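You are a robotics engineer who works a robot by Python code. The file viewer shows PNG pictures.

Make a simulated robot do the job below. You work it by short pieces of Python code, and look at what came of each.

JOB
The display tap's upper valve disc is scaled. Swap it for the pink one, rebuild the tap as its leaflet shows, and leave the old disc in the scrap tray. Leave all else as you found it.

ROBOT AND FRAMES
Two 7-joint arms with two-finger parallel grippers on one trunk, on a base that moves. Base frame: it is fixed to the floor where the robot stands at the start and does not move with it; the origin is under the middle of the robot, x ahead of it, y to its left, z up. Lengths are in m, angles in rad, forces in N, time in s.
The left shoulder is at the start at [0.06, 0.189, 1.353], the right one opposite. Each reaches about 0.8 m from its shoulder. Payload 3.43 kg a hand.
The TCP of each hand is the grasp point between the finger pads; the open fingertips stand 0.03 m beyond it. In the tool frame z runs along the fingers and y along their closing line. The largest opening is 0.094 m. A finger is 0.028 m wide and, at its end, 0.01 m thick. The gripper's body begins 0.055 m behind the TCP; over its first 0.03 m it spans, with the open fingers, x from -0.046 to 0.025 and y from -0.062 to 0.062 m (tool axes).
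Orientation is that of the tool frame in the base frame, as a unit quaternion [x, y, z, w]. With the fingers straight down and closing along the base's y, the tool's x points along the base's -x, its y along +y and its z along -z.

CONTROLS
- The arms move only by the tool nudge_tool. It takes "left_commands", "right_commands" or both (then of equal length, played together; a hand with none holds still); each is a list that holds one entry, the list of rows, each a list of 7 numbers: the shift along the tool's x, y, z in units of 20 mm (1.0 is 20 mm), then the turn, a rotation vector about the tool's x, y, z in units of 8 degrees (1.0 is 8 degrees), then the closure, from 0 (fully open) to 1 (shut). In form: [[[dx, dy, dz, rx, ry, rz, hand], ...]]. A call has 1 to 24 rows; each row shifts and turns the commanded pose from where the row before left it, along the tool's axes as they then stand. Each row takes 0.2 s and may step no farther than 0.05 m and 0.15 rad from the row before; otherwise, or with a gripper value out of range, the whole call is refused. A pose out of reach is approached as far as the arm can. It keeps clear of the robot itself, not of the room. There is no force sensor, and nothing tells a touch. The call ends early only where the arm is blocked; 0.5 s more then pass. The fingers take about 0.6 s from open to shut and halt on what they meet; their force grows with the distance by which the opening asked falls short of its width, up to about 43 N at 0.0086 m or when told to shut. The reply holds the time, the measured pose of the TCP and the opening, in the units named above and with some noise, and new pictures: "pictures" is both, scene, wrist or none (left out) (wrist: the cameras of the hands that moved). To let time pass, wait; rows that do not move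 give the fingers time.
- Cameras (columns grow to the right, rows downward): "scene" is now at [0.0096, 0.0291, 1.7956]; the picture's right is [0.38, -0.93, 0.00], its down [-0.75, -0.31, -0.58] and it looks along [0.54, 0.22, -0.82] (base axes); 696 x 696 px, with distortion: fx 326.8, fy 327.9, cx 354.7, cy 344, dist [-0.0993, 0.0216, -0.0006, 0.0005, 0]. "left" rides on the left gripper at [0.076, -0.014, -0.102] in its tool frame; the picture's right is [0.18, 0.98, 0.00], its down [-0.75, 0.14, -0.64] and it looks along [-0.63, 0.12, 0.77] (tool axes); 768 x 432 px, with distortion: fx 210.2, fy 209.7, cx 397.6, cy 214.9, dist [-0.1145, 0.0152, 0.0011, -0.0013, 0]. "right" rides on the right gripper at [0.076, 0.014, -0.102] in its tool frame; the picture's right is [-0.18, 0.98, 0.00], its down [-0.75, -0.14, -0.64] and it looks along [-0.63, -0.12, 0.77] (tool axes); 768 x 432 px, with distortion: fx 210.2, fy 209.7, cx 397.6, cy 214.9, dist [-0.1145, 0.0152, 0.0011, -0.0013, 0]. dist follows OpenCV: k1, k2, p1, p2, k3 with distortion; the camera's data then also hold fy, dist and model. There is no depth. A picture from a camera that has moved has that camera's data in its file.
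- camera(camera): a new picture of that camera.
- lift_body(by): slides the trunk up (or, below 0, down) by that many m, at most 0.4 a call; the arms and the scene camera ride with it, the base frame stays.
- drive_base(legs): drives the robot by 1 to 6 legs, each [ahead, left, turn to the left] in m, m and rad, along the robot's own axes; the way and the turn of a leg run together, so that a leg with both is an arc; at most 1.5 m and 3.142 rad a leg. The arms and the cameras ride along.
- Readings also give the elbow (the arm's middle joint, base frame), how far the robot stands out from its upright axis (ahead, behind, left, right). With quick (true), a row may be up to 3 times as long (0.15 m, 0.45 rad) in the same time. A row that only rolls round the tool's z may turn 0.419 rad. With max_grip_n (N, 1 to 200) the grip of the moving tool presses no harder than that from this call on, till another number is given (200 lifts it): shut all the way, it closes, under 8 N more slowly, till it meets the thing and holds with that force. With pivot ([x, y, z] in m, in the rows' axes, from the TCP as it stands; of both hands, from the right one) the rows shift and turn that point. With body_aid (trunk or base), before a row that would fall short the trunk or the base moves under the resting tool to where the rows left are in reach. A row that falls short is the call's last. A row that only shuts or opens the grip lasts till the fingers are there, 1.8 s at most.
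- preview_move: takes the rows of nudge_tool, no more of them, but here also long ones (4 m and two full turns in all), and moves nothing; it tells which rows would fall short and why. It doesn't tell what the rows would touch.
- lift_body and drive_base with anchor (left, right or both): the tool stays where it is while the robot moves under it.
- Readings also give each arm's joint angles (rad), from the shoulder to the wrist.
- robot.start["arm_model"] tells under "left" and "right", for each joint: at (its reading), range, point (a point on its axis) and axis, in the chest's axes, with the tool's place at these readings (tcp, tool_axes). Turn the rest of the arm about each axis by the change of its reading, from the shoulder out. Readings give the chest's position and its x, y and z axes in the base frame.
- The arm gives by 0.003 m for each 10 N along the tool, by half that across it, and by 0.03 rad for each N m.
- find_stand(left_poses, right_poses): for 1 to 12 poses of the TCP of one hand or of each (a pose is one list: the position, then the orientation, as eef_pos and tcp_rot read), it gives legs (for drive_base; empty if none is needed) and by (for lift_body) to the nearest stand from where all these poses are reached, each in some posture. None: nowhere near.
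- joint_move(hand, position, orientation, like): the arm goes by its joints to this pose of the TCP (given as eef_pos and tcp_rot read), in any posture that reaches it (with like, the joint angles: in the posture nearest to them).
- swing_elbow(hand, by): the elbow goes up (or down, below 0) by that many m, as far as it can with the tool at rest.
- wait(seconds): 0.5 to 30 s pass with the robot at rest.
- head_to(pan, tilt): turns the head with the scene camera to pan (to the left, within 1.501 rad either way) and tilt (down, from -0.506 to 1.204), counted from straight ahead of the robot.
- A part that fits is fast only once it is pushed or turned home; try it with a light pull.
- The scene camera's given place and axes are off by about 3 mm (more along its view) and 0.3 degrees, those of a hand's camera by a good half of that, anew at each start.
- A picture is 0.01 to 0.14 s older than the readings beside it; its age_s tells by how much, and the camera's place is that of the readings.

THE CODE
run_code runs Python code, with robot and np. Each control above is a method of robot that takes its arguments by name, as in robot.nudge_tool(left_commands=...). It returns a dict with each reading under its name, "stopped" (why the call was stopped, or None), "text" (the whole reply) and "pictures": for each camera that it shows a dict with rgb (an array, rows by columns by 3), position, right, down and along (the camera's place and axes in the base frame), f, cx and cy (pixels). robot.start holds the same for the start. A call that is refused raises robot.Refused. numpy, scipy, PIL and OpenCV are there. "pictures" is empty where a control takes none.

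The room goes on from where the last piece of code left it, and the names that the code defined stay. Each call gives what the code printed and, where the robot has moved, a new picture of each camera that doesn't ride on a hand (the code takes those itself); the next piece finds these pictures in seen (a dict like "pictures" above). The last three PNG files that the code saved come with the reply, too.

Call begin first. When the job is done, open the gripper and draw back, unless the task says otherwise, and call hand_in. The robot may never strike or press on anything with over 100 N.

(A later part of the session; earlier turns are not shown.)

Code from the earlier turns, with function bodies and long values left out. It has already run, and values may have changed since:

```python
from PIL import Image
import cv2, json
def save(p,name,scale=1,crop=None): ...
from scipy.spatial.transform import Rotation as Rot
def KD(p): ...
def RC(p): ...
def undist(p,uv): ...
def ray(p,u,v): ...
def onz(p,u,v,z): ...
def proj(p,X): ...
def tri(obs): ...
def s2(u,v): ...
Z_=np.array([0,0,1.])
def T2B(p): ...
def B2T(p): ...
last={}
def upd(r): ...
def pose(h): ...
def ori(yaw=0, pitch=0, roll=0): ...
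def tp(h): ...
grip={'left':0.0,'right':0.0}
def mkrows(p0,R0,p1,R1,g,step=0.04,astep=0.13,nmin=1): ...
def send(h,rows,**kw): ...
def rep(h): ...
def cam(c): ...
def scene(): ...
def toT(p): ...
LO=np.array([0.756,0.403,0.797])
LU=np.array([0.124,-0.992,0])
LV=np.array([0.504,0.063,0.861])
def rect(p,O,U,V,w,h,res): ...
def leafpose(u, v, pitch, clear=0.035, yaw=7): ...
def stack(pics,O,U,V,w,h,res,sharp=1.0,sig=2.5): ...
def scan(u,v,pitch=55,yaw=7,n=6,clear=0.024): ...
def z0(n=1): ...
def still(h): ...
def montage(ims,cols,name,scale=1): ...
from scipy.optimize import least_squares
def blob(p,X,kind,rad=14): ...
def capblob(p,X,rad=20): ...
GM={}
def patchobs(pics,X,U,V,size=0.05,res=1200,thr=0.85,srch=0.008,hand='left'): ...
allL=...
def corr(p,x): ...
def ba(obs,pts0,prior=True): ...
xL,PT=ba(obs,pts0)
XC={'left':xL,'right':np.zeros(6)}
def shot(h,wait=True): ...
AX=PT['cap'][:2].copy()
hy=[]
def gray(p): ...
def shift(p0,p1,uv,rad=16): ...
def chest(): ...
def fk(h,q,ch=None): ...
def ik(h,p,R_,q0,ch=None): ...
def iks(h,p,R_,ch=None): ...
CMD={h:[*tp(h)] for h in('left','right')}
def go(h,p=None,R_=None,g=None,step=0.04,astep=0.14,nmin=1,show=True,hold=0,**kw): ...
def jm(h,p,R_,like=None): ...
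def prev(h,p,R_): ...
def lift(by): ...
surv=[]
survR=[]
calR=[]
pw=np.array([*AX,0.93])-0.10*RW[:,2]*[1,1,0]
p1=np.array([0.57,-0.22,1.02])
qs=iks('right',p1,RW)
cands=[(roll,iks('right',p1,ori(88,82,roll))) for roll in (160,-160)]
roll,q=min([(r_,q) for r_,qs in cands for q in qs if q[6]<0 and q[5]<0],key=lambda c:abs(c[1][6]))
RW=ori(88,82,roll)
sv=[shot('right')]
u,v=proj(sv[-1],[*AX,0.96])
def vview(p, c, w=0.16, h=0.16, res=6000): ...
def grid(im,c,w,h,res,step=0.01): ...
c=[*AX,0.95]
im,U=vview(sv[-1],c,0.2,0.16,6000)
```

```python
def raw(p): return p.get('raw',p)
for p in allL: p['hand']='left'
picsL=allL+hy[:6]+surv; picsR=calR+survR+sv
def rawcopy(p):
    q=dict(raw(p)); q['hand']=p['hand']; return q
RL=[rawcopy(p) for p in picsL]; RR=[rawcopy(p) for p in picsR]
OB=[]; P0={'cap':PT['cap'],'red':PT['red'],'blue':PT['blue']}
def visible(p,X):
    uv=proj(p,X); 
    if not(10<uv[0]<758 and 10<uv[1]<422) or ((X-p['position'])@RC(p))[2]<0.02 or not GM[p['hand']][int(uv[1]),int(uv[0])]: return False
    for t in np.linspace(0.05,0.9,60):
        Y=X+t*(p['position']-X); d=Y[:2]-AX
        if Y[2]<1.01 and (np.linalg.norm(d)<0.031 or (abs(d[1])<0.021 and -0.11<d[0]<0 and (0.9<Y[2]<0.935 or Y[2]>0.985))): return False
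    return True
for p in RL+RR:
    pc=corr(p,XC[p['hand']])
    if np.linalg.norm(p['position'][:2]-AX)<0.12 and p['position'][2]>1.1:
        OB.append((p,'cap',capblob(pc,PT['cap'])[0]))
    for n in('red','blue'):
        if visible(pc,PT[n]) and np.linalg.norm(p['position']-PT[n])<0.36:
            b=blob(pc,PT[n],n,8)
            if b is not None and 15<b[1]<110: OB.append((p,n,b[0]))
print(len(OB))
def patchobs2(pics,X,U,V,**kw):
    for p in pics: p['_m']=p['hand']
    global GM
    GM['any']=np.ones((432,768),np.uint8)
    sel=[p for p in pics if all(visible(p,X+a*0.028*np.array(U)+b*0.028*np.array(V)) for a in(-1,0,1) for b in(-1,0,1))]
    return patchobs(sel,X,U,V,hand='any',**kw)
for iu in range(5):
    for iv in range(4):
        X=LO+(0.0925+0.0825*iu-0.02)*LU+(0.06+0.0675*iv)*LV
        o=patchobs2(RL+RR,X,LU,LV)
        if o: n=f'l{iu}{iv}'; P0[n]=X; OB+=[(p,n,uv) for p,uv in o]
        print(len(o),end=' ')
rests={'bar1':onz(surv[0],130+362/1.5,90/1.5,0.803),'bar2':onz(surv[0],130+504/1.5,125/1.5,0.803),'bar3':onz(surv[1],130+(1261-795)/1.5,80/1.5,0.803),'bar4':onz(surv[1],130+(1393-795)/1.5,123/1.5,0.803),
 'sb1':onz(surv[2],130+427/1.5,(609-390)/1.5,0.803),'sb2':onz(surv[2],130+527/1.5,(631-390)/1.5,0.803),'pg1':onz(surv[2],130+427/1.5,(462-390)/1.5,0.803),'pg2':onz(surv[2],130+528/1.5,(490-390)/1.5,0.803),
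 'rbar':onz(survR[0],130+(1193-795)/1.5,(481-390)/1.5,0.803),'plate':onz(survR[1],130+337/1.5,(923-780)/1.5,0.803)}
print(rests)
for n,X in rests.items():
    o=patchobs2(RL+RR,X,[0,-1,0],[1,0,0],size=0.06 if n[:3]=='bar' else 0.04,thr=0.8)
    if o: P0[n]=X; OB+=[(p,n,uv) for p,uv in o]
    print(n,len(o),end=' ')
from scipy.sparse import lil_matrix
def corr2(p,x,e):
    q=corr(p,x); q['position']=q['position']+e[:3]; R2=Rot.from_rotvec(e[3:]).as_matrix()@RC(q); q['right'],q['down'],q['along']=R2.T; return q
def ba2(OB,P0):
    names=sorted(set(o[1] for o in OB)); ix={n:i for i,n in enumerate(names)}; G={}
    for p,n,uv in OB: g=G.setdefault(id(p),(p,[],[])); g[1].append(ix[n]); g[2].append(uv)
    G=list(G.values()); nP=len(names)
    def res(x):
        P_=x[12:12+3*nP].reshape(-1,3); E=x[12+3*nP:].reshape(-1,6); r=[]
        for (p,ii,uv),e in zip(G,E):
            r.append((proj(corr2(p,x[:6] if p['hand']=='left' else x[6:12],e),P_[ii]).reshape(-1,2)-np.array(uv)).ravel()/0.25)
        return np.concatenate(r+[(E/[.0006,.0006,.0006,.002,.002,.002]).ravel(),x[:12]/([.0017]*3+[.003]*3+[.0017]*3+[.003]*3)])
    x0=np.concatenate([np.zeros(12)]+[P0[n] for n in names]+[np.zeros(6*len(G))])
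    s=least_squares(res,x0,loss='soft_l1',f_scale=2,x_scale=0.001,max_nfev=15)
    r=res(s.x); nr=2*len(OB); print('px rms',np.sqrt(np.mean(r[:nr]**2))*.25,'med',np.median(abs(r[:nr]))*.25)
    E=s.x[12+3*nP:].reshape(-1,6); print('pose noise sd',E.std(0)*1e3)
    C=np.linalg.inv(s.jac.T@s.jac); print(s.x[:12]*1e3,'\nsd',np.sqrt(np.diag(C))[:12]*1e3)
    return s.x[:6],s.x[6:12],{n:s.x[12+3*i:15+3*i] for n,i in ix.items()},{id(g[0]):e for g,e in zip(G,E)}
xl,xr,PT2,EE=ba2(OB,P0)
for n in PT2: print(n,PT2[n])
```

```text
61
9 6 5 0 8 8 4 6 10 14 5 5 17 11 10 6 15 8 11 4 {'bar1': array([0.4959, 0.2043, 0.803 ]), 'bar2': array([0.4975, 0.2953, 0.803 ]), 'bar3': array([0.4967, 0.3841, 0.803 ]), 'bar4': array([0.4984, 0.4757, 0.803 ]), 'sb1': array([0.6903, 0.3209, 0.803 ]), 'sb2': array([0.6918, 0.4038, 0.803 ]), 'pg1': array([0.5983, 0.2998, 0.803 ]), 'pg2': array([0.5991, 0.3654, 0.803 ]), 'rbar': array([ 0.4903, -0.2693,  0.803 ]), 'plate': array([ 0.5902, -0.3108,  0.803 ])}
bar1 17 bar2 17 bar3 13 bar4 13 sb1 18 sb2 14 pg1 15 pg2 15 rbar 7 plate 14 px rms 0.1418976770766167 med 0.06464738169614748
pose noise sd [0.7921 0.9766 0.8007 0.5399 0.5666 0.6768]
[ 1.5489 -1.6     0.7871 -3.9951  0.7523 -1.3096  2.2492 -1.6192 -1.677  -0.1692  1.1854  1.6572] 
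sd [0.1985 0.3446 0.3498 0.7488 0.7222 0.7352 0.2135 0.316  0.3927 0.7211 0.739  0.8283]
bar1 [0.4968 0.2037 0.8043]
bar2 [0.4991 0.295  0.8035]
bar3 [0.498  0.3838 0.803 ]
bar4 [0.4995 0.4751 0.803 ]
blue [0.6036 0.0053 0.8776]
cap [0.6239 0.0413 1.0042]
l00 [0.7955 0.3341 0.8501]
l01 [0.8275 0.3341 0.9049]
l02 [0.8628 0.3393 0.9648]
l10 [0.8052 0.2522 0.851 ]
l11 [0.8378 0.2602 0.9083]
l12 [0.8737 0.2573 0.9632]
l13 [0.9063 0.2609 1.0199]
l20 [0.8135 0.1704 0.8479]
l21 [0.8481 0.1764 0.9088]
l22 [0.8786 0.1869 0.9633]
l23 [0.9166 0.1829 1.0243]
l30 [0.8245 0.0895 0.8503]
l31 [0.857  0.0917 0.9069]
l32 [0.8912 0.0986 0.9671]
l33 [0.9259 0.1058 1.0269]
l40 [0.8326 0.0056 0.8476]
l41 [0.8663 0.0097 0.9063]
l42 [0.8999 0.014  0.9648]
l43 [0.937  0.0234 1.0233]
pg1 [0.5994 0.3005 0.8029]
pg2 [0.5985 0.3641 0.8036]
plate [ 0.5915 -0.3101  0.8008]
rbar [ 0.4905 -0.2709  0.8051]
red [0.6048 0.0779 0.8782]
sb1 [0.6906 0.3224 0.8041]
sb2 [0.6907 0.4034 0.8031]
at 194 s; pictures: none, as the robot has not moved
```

```python
XC={'left':xl,'right':xr}; AX=PT2['cap'][:2].copy()
REF={id(p):corr2(p,XC[p['hand']],EE[id(p)]) for p in RL+RR if id(p) in EE}
MAP={}
for n,X in PT2.items():
    if n=='cap': continue
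    refs=[REF[id(p)] for p,m,uv in OB if m==n]
    if n[0]=='l': MAP[n]=dict(X=X,U=LU,V=LV,size=0.05,refs=refs)
    else: MAP[n]=dict(X=X,U=np.array([0,-1.,0]),V=np.array([1.,0,0]),size=0.06 if n[:3]=='bar' else 0.016 if n in('red','blue') else 0.04,refs=refs)
def hp(p,X,U,V,npx,res):
    s=npx/res
    a=cv2.cvtColor(rect(p,X-s/2*U-s/2*V,U,V,s+1e-9,s+1e-9,res),cv2.COLOR_RGB2GRAY).astype(np.float32)
    return cv2.GaussianBlur(a,(0,0),1.5)-cv2.GaussianBlur(a,(0,0),8)
def match(ref,p,X,U,V,size,res=1500,srch=0.006):
    ns=int(round(srch*res)); n=int(round(size*res))+2*ns
    T=hp(ref,X,U,V,n,res)[ns:-ns,ns:-ns]; c=cv2.matchTemplate(hp(p,X,U,V,n,res),T,cv2.TM_CCOEFF_NORMED); j,i=np.unravel_index(c.argmax(),c.shape)
    if i in(0,c.shape[1]-1) or j in(0,c.shape[0]-1): return None,0
    di=.5*(c[j,i-1]-c[j,i+1])/(c[j,i-1]-2*c[j,i]+c[j,i+1]); dj=.5*(c[j-1,i]-c[j+1,i])/(c[j-1,i]-2*c[j,i]+c[j+1,i])
    return X+(i+di-ns)/res*U-(j+dj-ns)/res*V,c.max()
def unit(v): return v/np.linalg.norm(v)
def inview(p,X):
    Xc=(X-p['position'])@RC(p)
    if Xc[2]<0.02 or abs(Xc[0]/Xc[2])>2.2 or abs(Xc[1]/Xc[2])>1.4: return False
    u,v=proj(p,X); return 3<u<764 and 3<v<428 and GM[p['hand']][int(v),int(u)]
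def locate(p,verbose=False):
    o=[]
    for n,f in MAP.items():
        X,U,V,s=f['X'],f['U'],f['V'],f['size']
        if not all(inview(p,X+a*s*.4*U+b*s*.4*V) for a,b in((0,0),(1,1),(1,-1),(-1,1),(-1,-1))): continue
        d=unit(p['position']-X); ref=max(f['refs'],key=lambda r_:unit(r_['position']-X)@d-0.1*np.linalg.norm(r_['position']-X))
        if abs(d@np.cross(U,V))<0.2: continue
        Y,c=match(ref,p,X,U,V,s,res=3000 if n in('red','blue') else 1500)
        if c>0.85: o.append((n,X,proj(p,Y)))
    q=dict(p); q['off']=np.zeros(3); q['nf']=len(o)
    if len(o)>=2:
        Xs=np.array([a[1] for a in o]); uv=np.array([a[2] for a in o])
        def res(e): return np.concatenate([(proj(corr2(p,np.zeros(6),e),Xs).reshape(-1,2)-uv).ravel()/0.2,e/[.0009,.0009,.0009,.0006,.0006,.0006]])
        s=least_squares(res,np.zeros(6),loss='soft_l1',f_scale=1.5,x_scale=0.001)
        q.update({k:v for k,v in corr2(p,np.zeros(6),s.x).items()}); q['off']=s.x[:3]; q['nf']=len(o)
        q['sd']=np.sqrt(np.diag(np.linalg.inv(s.jac.T@s.jac)))[:3]
        if verbose: print([a[0] for a in o],'off',(s.x*1e3).round(2),'sd',(q['sd']*1e3).round(2),'rms',np.sqrt(np.mean(res(s.x)[:-6]**2)).round(2)*.2)
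    elif verbose: print('too few features',[a[0] for a in o])
    # true tool pose from the camera pose
    Rc,tc=HE[p['hand']]; q['vR']=RC(q)@Rc.T; q['vp']=q['position']-q['vR']@tc
    return q
HE={}
for h,ps in(('left',hy+surv),('right',calR+survR+sv)):
    Rs=[];ts=[]
    for p in ps:
        q=corr(p['raw'],XC[h]); Rs.append(p['tR'].T@RC(q)); ts.append(p['tR'].T@(q['position']-p['tp']))
    HE[h]=(Rot.from_matrix(np.array(Rs)).mean().as_matrix(),np.mean(ts,0)); print(h,HE[h][1],np.std(ts,0))
p=locate(shot('right'),True); print(p['vp'],p['tp'],CMD['right'][0])
for p in hy[6:]:
    q=corr(p['raw'],XC['left']); q['hand']='left'; q=locate(q,True); print(q['vp'],p['tp'])
# table height from wood grain and block foot
for X in ([0.55,0.30],[0.64,0.27],[0.54,0.36]):
    best=[]
    for z in np.arange(0.785,0.81,0.001):
        a=[hp(REF[id(r_)],np.array([*X,z]),np.array([0,-1.,0]),np.array([1.,0,0]),50,1200) for r_ in RL[-3:]]
        best.append((np.corrcoef(a[0].ravel(),a[1].ravel())[0,1]+np.corrcoef(a[0].ravel(),a[2].ravel())[0,1]+np.corrcoef(a[1].ravel(),a[2].ravel())[0,1],z))
    print(X,max(best))
```

```text
left [ 0.078  -0.0127 -0.1005] [0.0007 0.0008 0.0008]
right [ 0.0779  0.0172 -0.1028] [0.0008 0.0009 0.0008]
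['blue', 'l00', 'l01', 'l10', 'l11', 'l20', 'l30', 'l40', 'sb1'] off [-0.26  0.57 -1.26 -0.81 -0.07 -0.3 ] sd [0.24 0.25 0.28] rms 0.18200000000000002
[ 0.6005 -0.0501  0.9336] [ 0.6006 -0.0509  0.9365] [ 0.6   -0.05   0.935]
['bar1', 'bar2', 'bar3', 'bar4', 'blue', 'l30', 'l40', 'pg1', 'pg2', 'plate', 'sb1', 'sb2'] off [ 0.88 -0.69  0.95  0.02 -0.4   0.04] sd [0.25 0.24 0.18] rms 0.08600000000000001
[0.6238 0.0405 1.0617] [0.623  0.0403 1.06  ]
['bar1', 'bar2', 'bar3', 'bar4', 'blue', 'l30', 'l40', 'pg1', 'pg2', 'plate', 'sb1', 'sb2'] off [ 1.52 -0.55  0.57  0.06 -0.33 -0.69] sd [0.25 0.24 0.18] rms 0.07600000000000001
[0.6239 0.0393 1.0608] [0.6229 0.0399 1.0604]
['bar1', 'bar2', 'bar3', 'bar4', 'blue', 'l30', 'l40', 'pg1', 'pg2', 'plate', 'sb1', 'sb2'] off [ 0.73 -0.41  0.75  0.14  0.   -0.7 ] sd [0.23 0.24 0.18] rms 0.07800000000000001
[0.6227 0.0411 1.0608] [0.6219 0.0403 1.0605]
['bar1', 'bar2', 'bar3', 'bar4', 'blue', 'l30', 'l40', 'pg1', 'pg2', 'plate', 'sb1', 'sb2'] off [-0.18 -1.45 -0.14 -0.43  0.02 -0.78] sd [0.22 0.25 0.18] rms 0.064
[0.6242 0.0402 1.0612] [0.6234 0.0401 1.0615]
[0.55, 0.3] (np.float64(1.2919388514222683), np.float64(0.793))
[0.64, 0.27] (np.float64(1.018653652373474), np.float64(0.796))
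[0.54, 0.36] (np.float64(0.8667846452264037), np.float64(0.804))
at 195 s; pictures: scene
```

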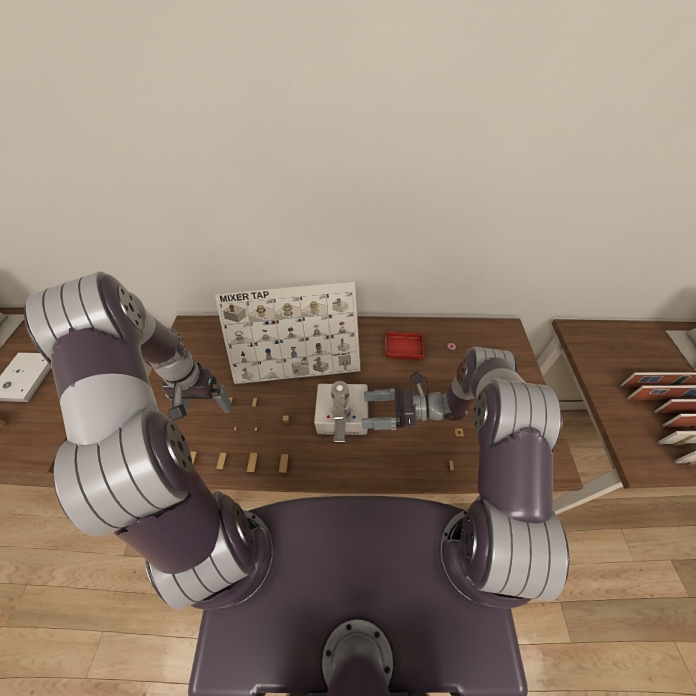

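```python
go('right',[0.60,-0.12,0.96],RW); go('right',[0.57,-0.22,1.04],RW)
jm('right',[0.57,-0.25,1.08],ori(0),like=[0.2,0.5,0.6,1.7,0,0.35,-0.2])
RWL=ori(-88,84,160)
p1=np.array([0.57,0.30,1.05]); qs=iks('left',p1,RWL); print([q.round(2).tolist() for q in qs])
print([q.round(2).tolist() for q in iks('left',[0.60,0.13,0.93],RWL)])
```

```text
right at [ 0.5993 -0.1197  0.9597] err mm [-0.7  0.3 -0.3] deg [-0.06  0.06 -0.15] w 0.0939
right at [ 0.5688 -0.2222  1.0412] err mm [-1.2 -2.2  1.2] deg [ 0.06  0.02 -0.19] w 0.0939
right p [ 0.5703 -0.2499  1.0807] z [ 0.004 -0.001 -1.   ] x [-1.    -0.003 -0.004] w 0.0939 q [0.185, 0.293, 0.487, 1.894, 0.003, 0.463, -0.192]
[[0.77, 1.12, 0.52, 1.03, -2.29, -1.78, -2.44]]
[[0.39, 1.38, 0.61, 0.92, -1.94, -1.55, -2.57]]
at 200 s; pictures: scene
```

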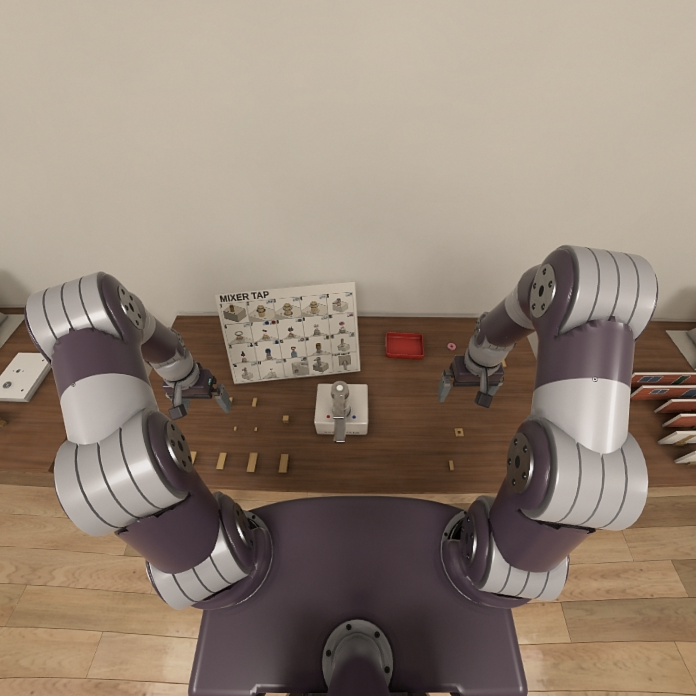

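```python
go('left',[0.55,0.32,1.08],ori(-30))
jm('left',p1,RWL,like=qs[0])
go('left',[0.60,0.21,0.97],RWL)
PWL=np.array([0.597,0.13,0.937])
go('left',PWL,RWL); rep('left')
go('right',[*AX,1.08],ori(-0.95),g=0.7)
go('right',[*AX,1.045],hold=2)
def look(c=None,w=0.12,h=0.09,res=9000,name='v.png',verbose=True,wrist=True):
    global WL,WR
    WL=locate(shot('left'),verbose); WR=locate(shot('right',False),verbose)
    c=[*AX,0.99] if c is None else c
    im,U=vview(WL,c,w,h,res); im=grid(im,c,w,h,res,0.005 if res>7000 else 0.01)
    if wrist:
        wi=np.array(Image.fromarray(WR['rgb'][60:270,290:490]).resize((int(200*im.shape[0]/210),im.shape[0]),Image.LANCZOS))
        im=np.hstack([im,wi])
    save(im,name)
    print('right vp',WR['vp'],'read',WR['tp'],'cmd',CMD['right'][0],'w',WR['w'])
look([*AX,1.0]); save(WL,'l.png',1.5)
```

```text
left at [0.5491 0.3202 1.0781] err mm [-0.9  0.2 -1.9] deg [-0.03 -0.36  0.06] w 0.094
left p [0.5707 0.3002 1.0489] z [ 0.033 -0.994 -0.106] x [ 0.347 -0.088  0.934] w 0.094 q [0.768, 1.105, 0.555, 1.012, -2.288, -1.778, -2.442]
left at [0.5974 0.2104 0.9714] err mm [-2.6  0.4  1.4] deg [ 0.02  0.18 -0.11] w 0.094
left at [0.5951 0.1311 0.9382] err mm [-1.9  1.1  1.2] deg [ 0.02  0.18 -0.11] w 0.094
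left p [0.5951 0.1311 0.9382] z [ 0.032 -0.994 -0.105] x [ 0.348 -0.087  0.933] w 0.094 q [0.396, 1.33, 0.656, 0.937, -1.948, -1.543, -2.59]
right at [0.6243 0.0444 1.0783] err mm [ 0.4  3.1 -1.7] deg [-0.08  0.24  0.08] w 0.0278
right at [0.6244 0.0438 1.0455] err mm [0.5 2.5 0.5] deg [-0.08  0.24  0.08] w 0.0278
['l30', 'l40', 'red'] off [ 0.87  1.5  -3.22  0.34  0.52  0.44] sd [0.25 0.28 0.24] rms 0.244
['l00', 'l01', 'l02', 'l40', 'plate', 'rbar', 'red'] off [-1.23  0.78 -0.46  0.43  0.03  0.25] sd [0.23 0.28 0.2 ] rms 0.11000000000000001
right vp [0.624  0.0447 1.0457] read [0.6243 0.0437 1.0456] cmd [0.6239 0.0413 1.045 ] w 0.0278
at 212 s; pictures: scene, v.png, l.png
```

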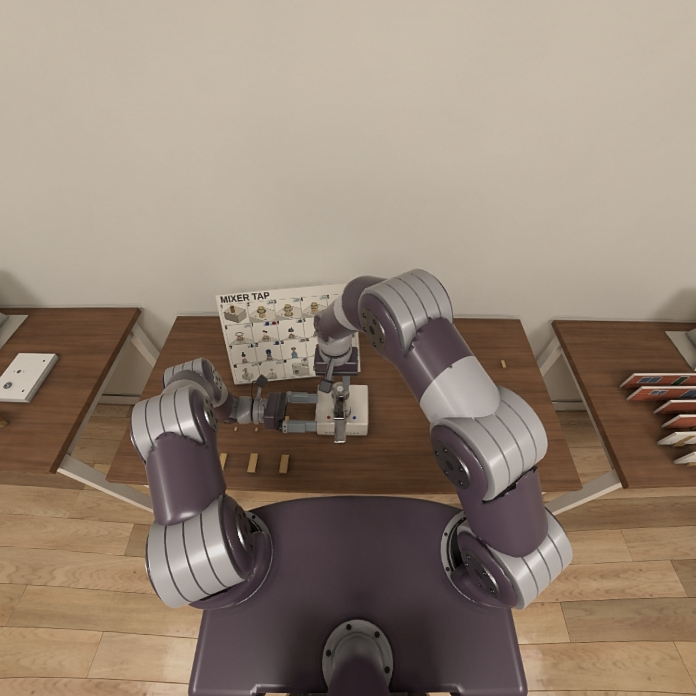

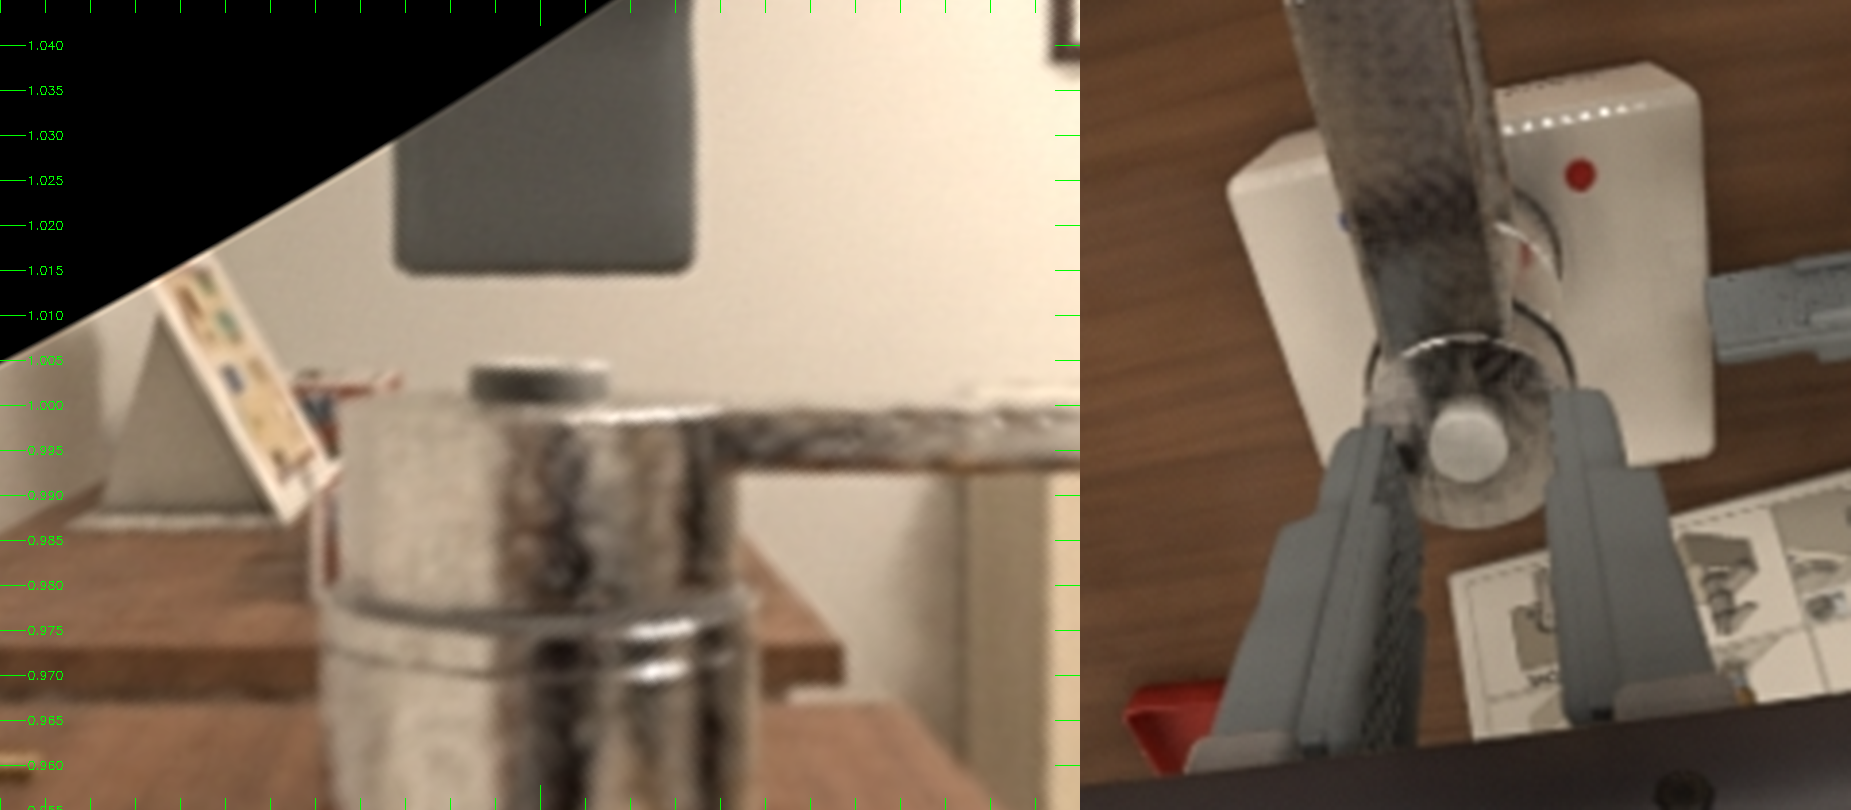

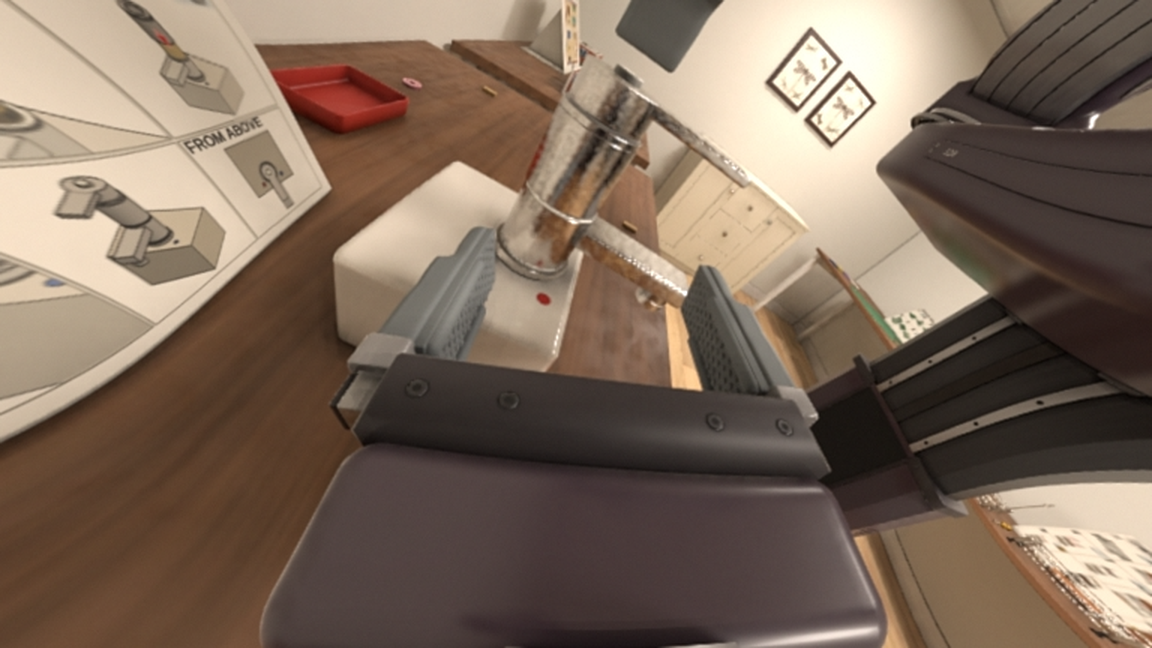

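```python
def meas(h,wait=True): return locate(shot(h,wait))
def rel(h,d=(0,0,0),dR=None,**kw):
    kw.setdefault('show',False)
    return go(h,CMD[h][0]+np.array(d,float),CMD[h][1] if dR is None else dR@CMD[h][1],**kw)
def sync(h,p=None):
    p=p or meas(h); CMD[h]=[p['vp'].copy(),p['vR'].copy()]; return p
def servo(h,pt,R_,tol=0.0004,ztol=0.0006,atol=0.25,n=8,up=0.003,fn=None,verbose=True):
    pt=np.array(pt,float)
    for i in range(n):
        p=meas(h); e=(pt-p['vp']) if fn is None else fn(p); rv=Rot.from_matrix(R_@p['vR'].T).as_rotvec()
        if verbose: print('  servo',i,'e',(e*1e3).round(2),'deg',np.degrees(rv).round(2),'nf',p['nf'])
        if (np.linalg.norm(e[:2])<tol and abs(e[2])<ztol and np.degrees(np.linalg.norm(rv[:2]))<atol and abs(np.degrees(rv[2]))<2*atol) or i==n-1: break
        k=1.0 if np.linalg.norm(e)>0.0015 else 0.6
        p0,R0=CMD[h]; p1=p0+k*e; R1=Rot.from_rotvec(rv*(1 if np.linalg.norm(rv)>0.008 else 0.6)).as_matrix()@R0; pm=p1+[0,0,up]
        send(h,mkrows(p0,R0,pm,R1,grip[h])+mkrows(pm,R1,p1,R1,grip[h],nmin=2)); CMD[h]=[p1,R1]
    # keep the command bookkeeping in true coordinates
    CMD[h]=[p['vp']+e,R_.copy()]
    return p
YT=-0.95
R90=ori(90+YT)
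sync('right',WR)
go('right',[*AX,1.055],R90)
servo('right',[*AX,1.040],R90)
look([*AX,1.0],0.08,0.05,14000)
```

```text
right at [0.6244 0.0379 1.0548] err mm [ 0.5 -3.4 -0.2] deg [-0.09 -0.07 -0.14] w 0.0278
  servo 0 e [ -0.33   2.83 -15.39] deg [0.07 0.01 0.27] nf 9
  servo 1 e [-0.13 -0.01  0.88] deg [0.11 0.09 0.35] nf 9
  servo 2 e [-0.51  0.21  0.27] deg [-0.25  0.02 -0.23] nf 8
  servo 3 e [0.34 0.04 0.55] deg [ 0.2   0.01 -0.23] nf 8
['l30', 'l40', 'red'] off [ 0.86  1.46 -3.2   0.34  0.51  0.42] sd [0.25 0.28 0.24] rms 0.242
['blue', 'l30', 'l31', 'l32', 'l33', 'l40', 'l41', 'l42'] off [ 0.08 -0.47 -0.8  -0.35  0.01  0.16] sd [0.24 0.21 0.24] rms 0.118
right vp [0.6236 0.0412 1.0395] read [0.6233 0.041  1.0389] cmd [0.6239 0.0413 1.04  ] w 0.0278
at 220 s; pictures: scene, v.png
```

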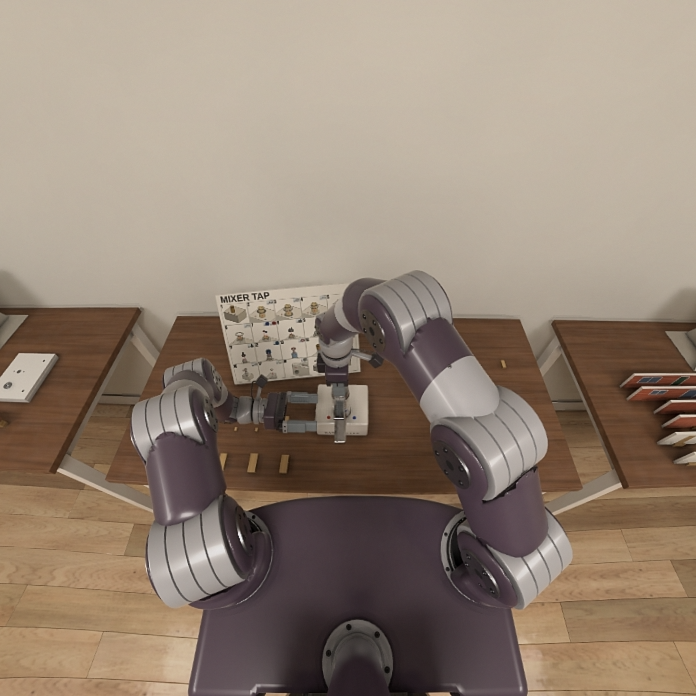

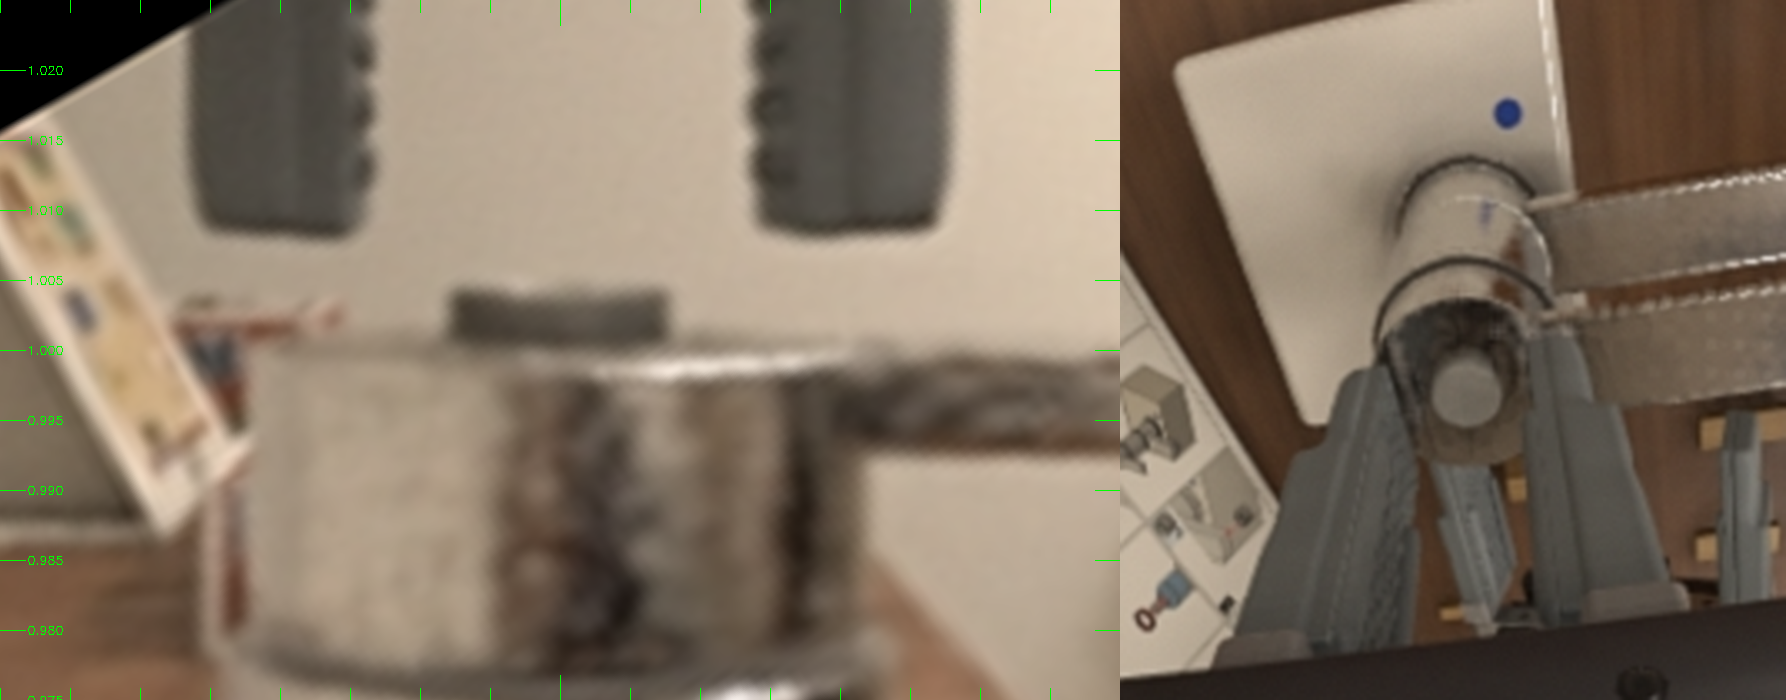

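```python
TIP=0.0313
servo('right',[*AX,1.0005+TIP],R90,ztol=0.0004)
def setgrip(h,g,f=None,extra=2):
    grip[h]=g
    kw={} if f is None else dict(max_grip_n=f)
    r=send(h,[[0,0,0,0,0,0,g]]*(1+extra),**kw); print(h,'width',last[h+'_gripper_width'])
setgrip('right',1.0,20,4)
look([*AX,1.0],0.08,0.05,14000)
```

```text
servo 0 e [ 0.37  0.08 -7.64] deg [ 0.2   0.01 -0.24] nf 8
  servo 1 e [ 0.51  0.01 -0.13] deg [ 0.06 -0.14  0.04] nf 8
  servo 2 e [-0.3   0.05  0.01] deg [0.04 0.02 0.02] nf 8
right width 0.0145
['l30', 'l40', 'red'] off [ 0.86  1.45 -3.21  0.34  0.52  0.43] sd [0.25 0.28 0.24] rms 0.242
['blue', 'l30', 'l31', 'l32', 'l33', 'l40', 'l41', 'l42'] off [-1.1   0.35  0.53  0.1   0.16 -0.46] sd [0.27 0.22 0.25] rms 0.128
right vp [0.6242 0.0413 1.0319] read [0.6237 0.0415 1.0324] cmd [0.6239 0.0413 1.0318] w 0.0145
at 226 s; pictures: scene, v.png
```

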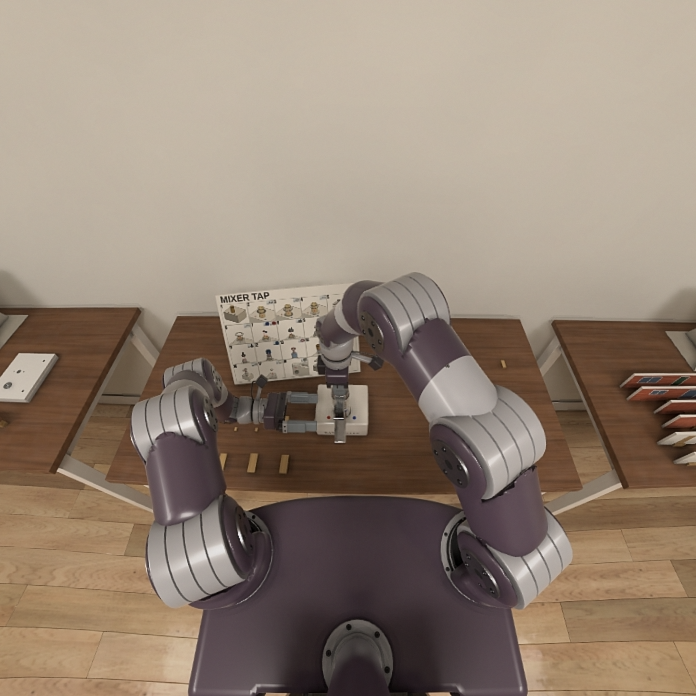

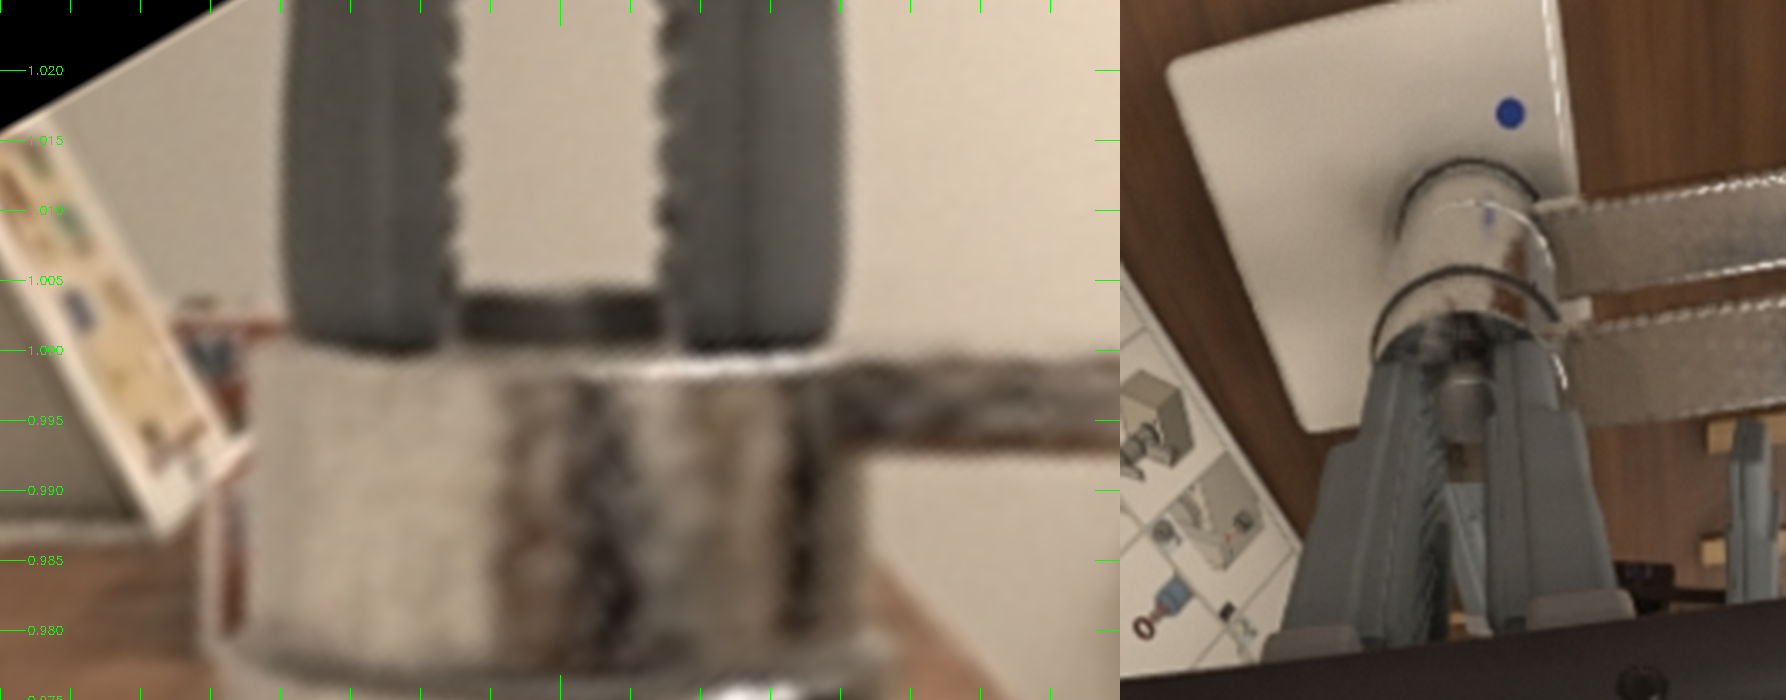

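```python
LOG={}
def sidecrop(p,c,w,h,res):
    im,U=vview(p,c,w,h,res); return grid(im,c,w,h,res,0.005)
def steps(h,dzs,c,w=0.06,hh=0.04,res=8000,tag=None,maxlag=0.006,cols=3):
    ims=[]
    for dz in dzs:
        rel(h,(0,0,dz),nmin=2); a=meas(h); b=meas('left' if h=='right' else 'right',False)
        lag=CMD[h][0]-a['vp']
        print('cmd z %.4f'%CMD[h][0][2],'vp',a['vp'],'lag',(lag*1e3).round(1),'w',a['w'],'tilt',np.degrees(Rot.from_matrix(a['vR']@CMD[h][1].T).as_rotvec()).round(2))
        ims.append(sidecrop(b,c,w,hh,res))
        if tag: LOG.setdefault(tag,[]).append((a,b))
        if abs(lag[2])>maxlag: print('lag limit'); break
    montage(ims,cols,'m.png')
LOG['cap']=[(WR,WL)]
steps('right',[0.0015,0.0015,0.0015,0.002,0.003,0.003],[*AX,1.005],tag='cap',maxlag=0.005)
```

```text
cmd z 1.0333 vp [0.6234 0.0407 1.0334] lag [ 0.5  0.6 -0.1] w 0.0145 tilt [ 0.05  0.04 -0.02]
cmd z 1.0348 vp [0.6246 0.0409 1.0355] lag [-0.7  0.4 -0.7] w 0.0145 tilt [ 0.01  0.03 -0.05]
cmd z 1.0363 vp [0.6237 0.0409 1.0365] lag [ 0.2  0.4 -0.2] w 0.0145 tilt [ 0.    0.   -0.03]
cmd z 1.0383 vp [0.6238 0.0408 1.0382] lag [0.2 0.5 0.1] w 0.0145 tilt [ 0.1  -0.01 -0.02]
cmd z 1.0413 vp [0.6231 0.0397 1.0423] lag [ 0.9  1.6 -1. ] w 0.0145 tilt [ 0.1   0.07 -0.05]
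cmd z 1.0443 vp [0.6239 0.0402 1.0446] lag [ 0.1  1.1 -0.3] w 0.0145 tilt [ 0.03 -0.06 -0.11]
at 233 s; pictures: scene, m.png
```

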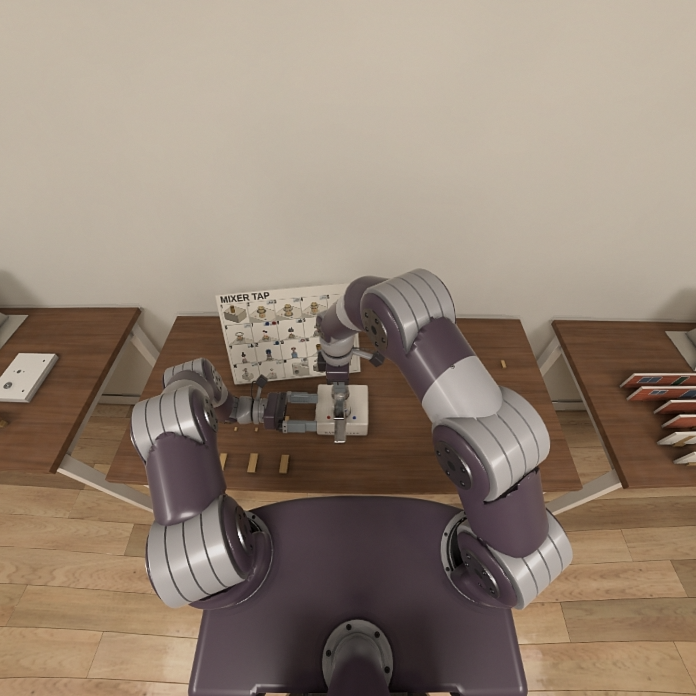

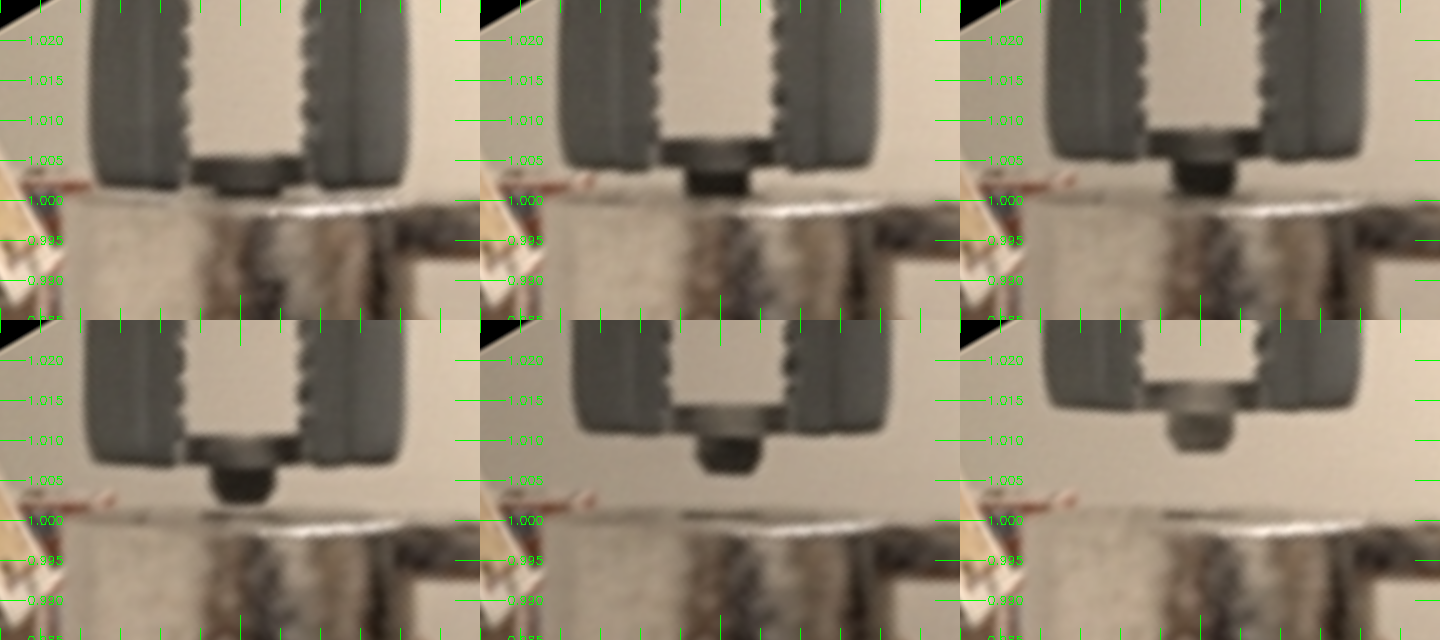

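```python
go('right',[*AX,1.08],R90)
PLT=PT2['plate'].copy()
go('right',[PLT[0],-0.25,1.05],R90)
pv=[]
for yaw,dz,off in [(90,0.075,-0.02),(90,0.065,0.02),(0,0.075,-0.02),(0,0.065,0.02),(-70,0.075,-0.02)]:
    R_=ori(yaw); go('right',PLT+[0,0,dz+0.02]+off*R_[:,0],R_,show=False); go('right',PLT+[0,0,dz]+off*R_[:,0],R_,show=False)
    p=locate(shot('right'),True); pv.append(p)
def topview(p,c,w=0.06,res=6000,step=0.005):
    c=np.array(c,float); U=np.array([0,-1.,0]);V=np.array([1.,0,0])
    im=rect(p,c-w/2*U-w/2*V,U,V,w+1e-9,w+1e-9,res).copy(); n=im.shape[0]
    for s in np.arange(-np.floor(w/2/step)*step,w/2,step):
        x=int(round((s+w/2)*res)); l=24 if abs(s)<1e-6 else 10
        for a,b in(((x,0),(x,l)),((x,n),(x,n-l)),((0,x),(l,x)),((n,x),(n-l,x))): cv2.line(im,a,b,(0,255,0),1)
    cv2.drawMarker(im,(n//2,n//2),(0,255,0),cv2.MARKER_CROSS,7,1)
    return im
montage([topview(p,PLT) for p in pv],3,'m.png')
save(pv[1],'r.png',1.5)
```

```text
right at [0.6245 0.0397 1.0806] err mm [ 0.6 -1.6  0.6] deg [ 0.16 -0.02 -0.14] w 0.0145
right at [ 0.5904 -0.2522  1.0504] err mm [-1.1 -2.2  0.4] deg [ 0.16 -0.02 -0.14] w 0.0145
too few features ['plate']
too few features []
['l30', 'l40', 'l41', 'plate'] off [ 0.   -1.9  -3.33  0.05  0.2  -1.11] sd [0.2  0.21 0.3 ] rms 0.094
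['l31', 'l40', 'l41', 'rbar'] off [-0.34 -3.14 -1.77 -0.16  0.33 -0.95] sd [0.16 0.15 0.33] rms 0.068
['plate', 'rbar'] off [ 0.95 -1.73 -0.66 -0.06 -0.06  0.14] sd [0.19 0.17 0.34] rms 0.062
at 251 s; pictures: scene, m.png, r.png
```

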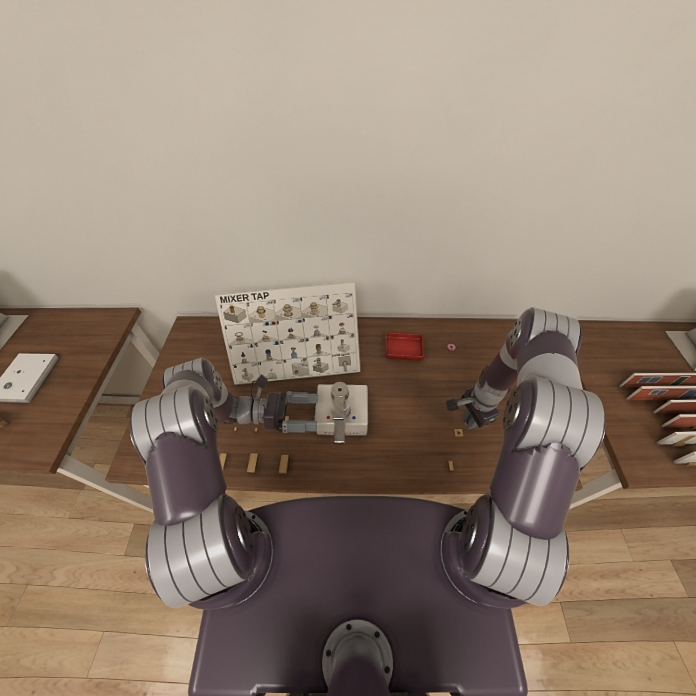

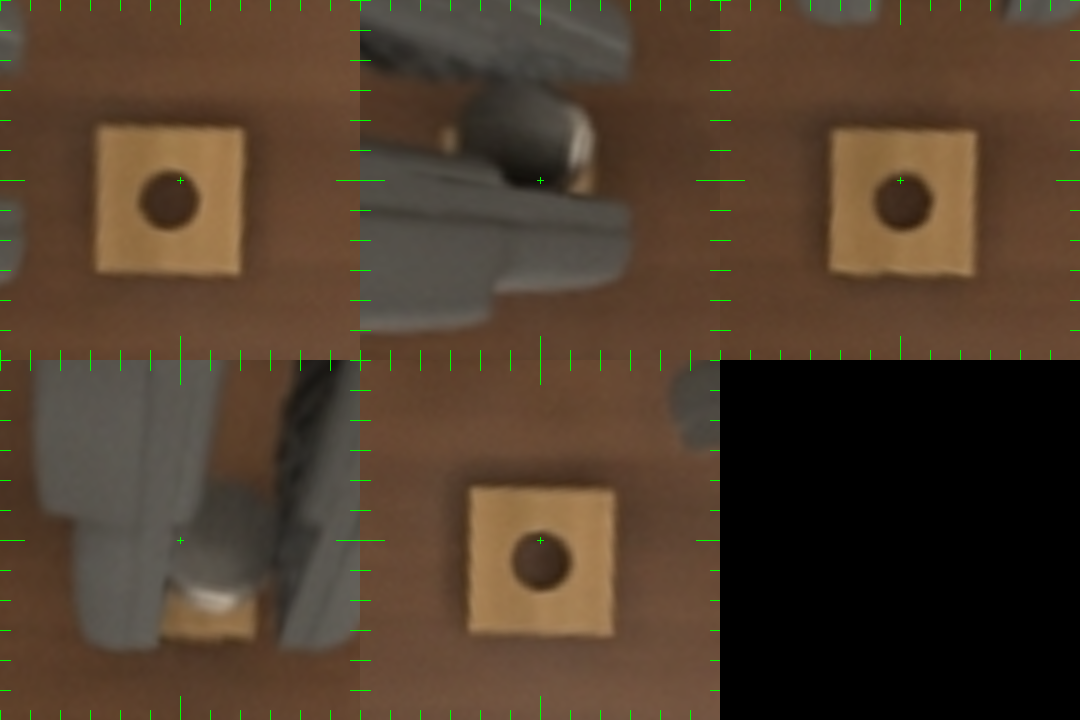

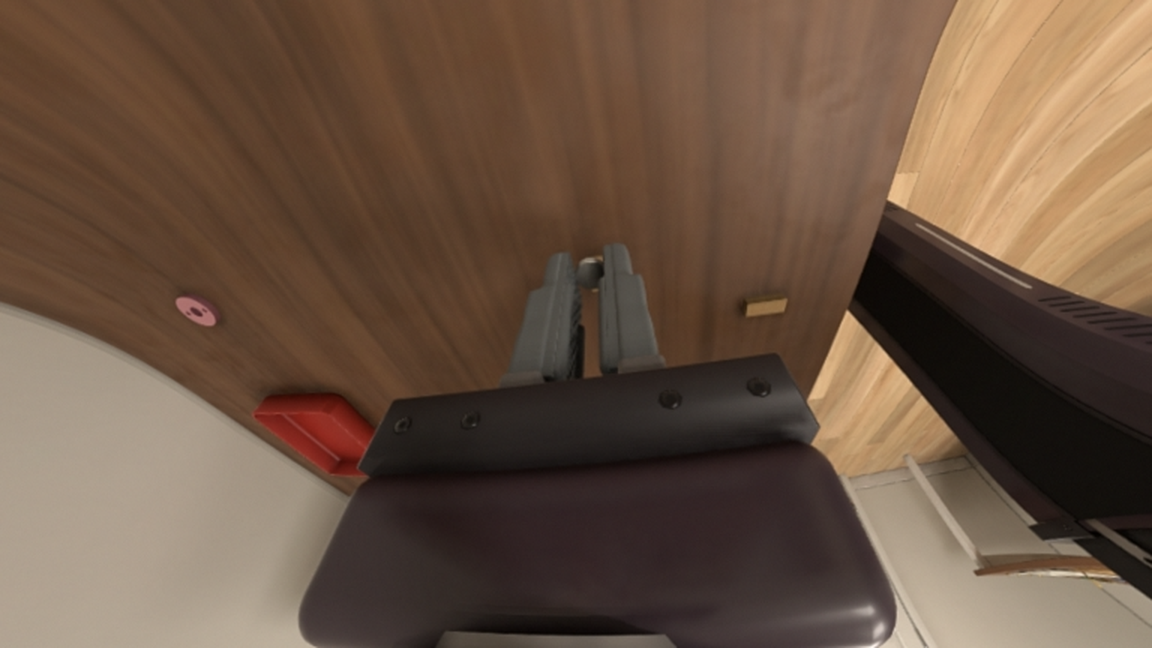

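```python
for c,yaw in [([0.55,-0.30,0.89],-70),([0.55,-0.27,0.88],-110),([0.56,-0.30,0.90],-35),([0.60,-0.30,0.89],0),([0.56,-0.31,0.90],40),([0.55,-0.27,0.89],90),([0.53,-0.28,0.90],130),([0.56,-0.26,0.92],70)]:
    go('right',c,ori(yaw),show=False); pv.append(shot('right'))
RR2=[rawcopy(p) for p in pv]
def addobs(pics,names=None):
    n0=len(OB)
    for p in pics:
        pc=corr(p,XC[p['hand']])
        for n,f in MAP.items():
            if names and n not in names: continue
            X,U,V,s=f['X'],f['U'],f['V'],f['size']
            if not all(inview(pc,X+a*s*.4*U+b*s*.4*V) for a,b in((0,0),(1,1),(1,-1),(-1,1),(-1,-1))): continue
            d=unit(pc['position']-X); ref=max(f['refs'],key=lambda r_:unit(r_['position']-X)@d-0.1*np.linalg.norm(r_['position']-X))
            if abs(d@np.cross(U,V))<0.2: continue
            Y,c=match(ref,pc,X,U,V,s,res=3000 if n in('red','blue') else 1500)
            if c>0.88: OB.append((p,n,proj(pc,Y)))
    print('added',len(OB)-n0)
RR3=[rawcopy(a) for a,b in LOG['cap']]; RL3=[rawcopy(LOG['cap'][0][1])]
addobs(RR2+RR3+RL3)
xl2,xr2,PT3,EE=ba2(OB,PT2)
for n in('plate','rbar','cap','red','blue','l30','l40'): print(n,PT3[n],(PT3[n]-PT2[n])*1e3)
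```

```text
added 93
px rms 0.07938058802339956 med 0.04619733689044381
pose noise sd [0.5075 0.4807 0.4088 0.8095 0.8725 0.7147]
[ 0.9409 -1.5502  0.9592 -4.6032  1.0407 -1.5948  2.2396 -1.7578 -0.9417 -0.1582  1.7523  0.9559] 
sd [0.1759 0.2799 0.25   0.7178 0.6267 0.6057 0.1559 0.2478 0.2788 0.5851 0.581  0.6344]
plate [ 0.5918 -0.3083  0.8024] [0.2296 1.8264 1.6039]
rbar [ 0.4912 -0.2693  0.8066] [0.6705 1.6476 1.4297]
cap [0.6237 0.0411 1.0047] [-0.244  -0.1892  0.5432]
red [0.6047 0.0774 0.8793] [-0.1655 -0.4863  1.1243]
blue [0.6035 0.0053 0.879 ] [-0.0431  0.052   1.39  ]
l30 [0.8225 0.089  0.8524] [-2.0651 -0.4131  2.0592]
l40 [0.8306 0.0058 0.8497] [-2.0163  0.2918  2.0949]
at 268 s; pictures: scene
```

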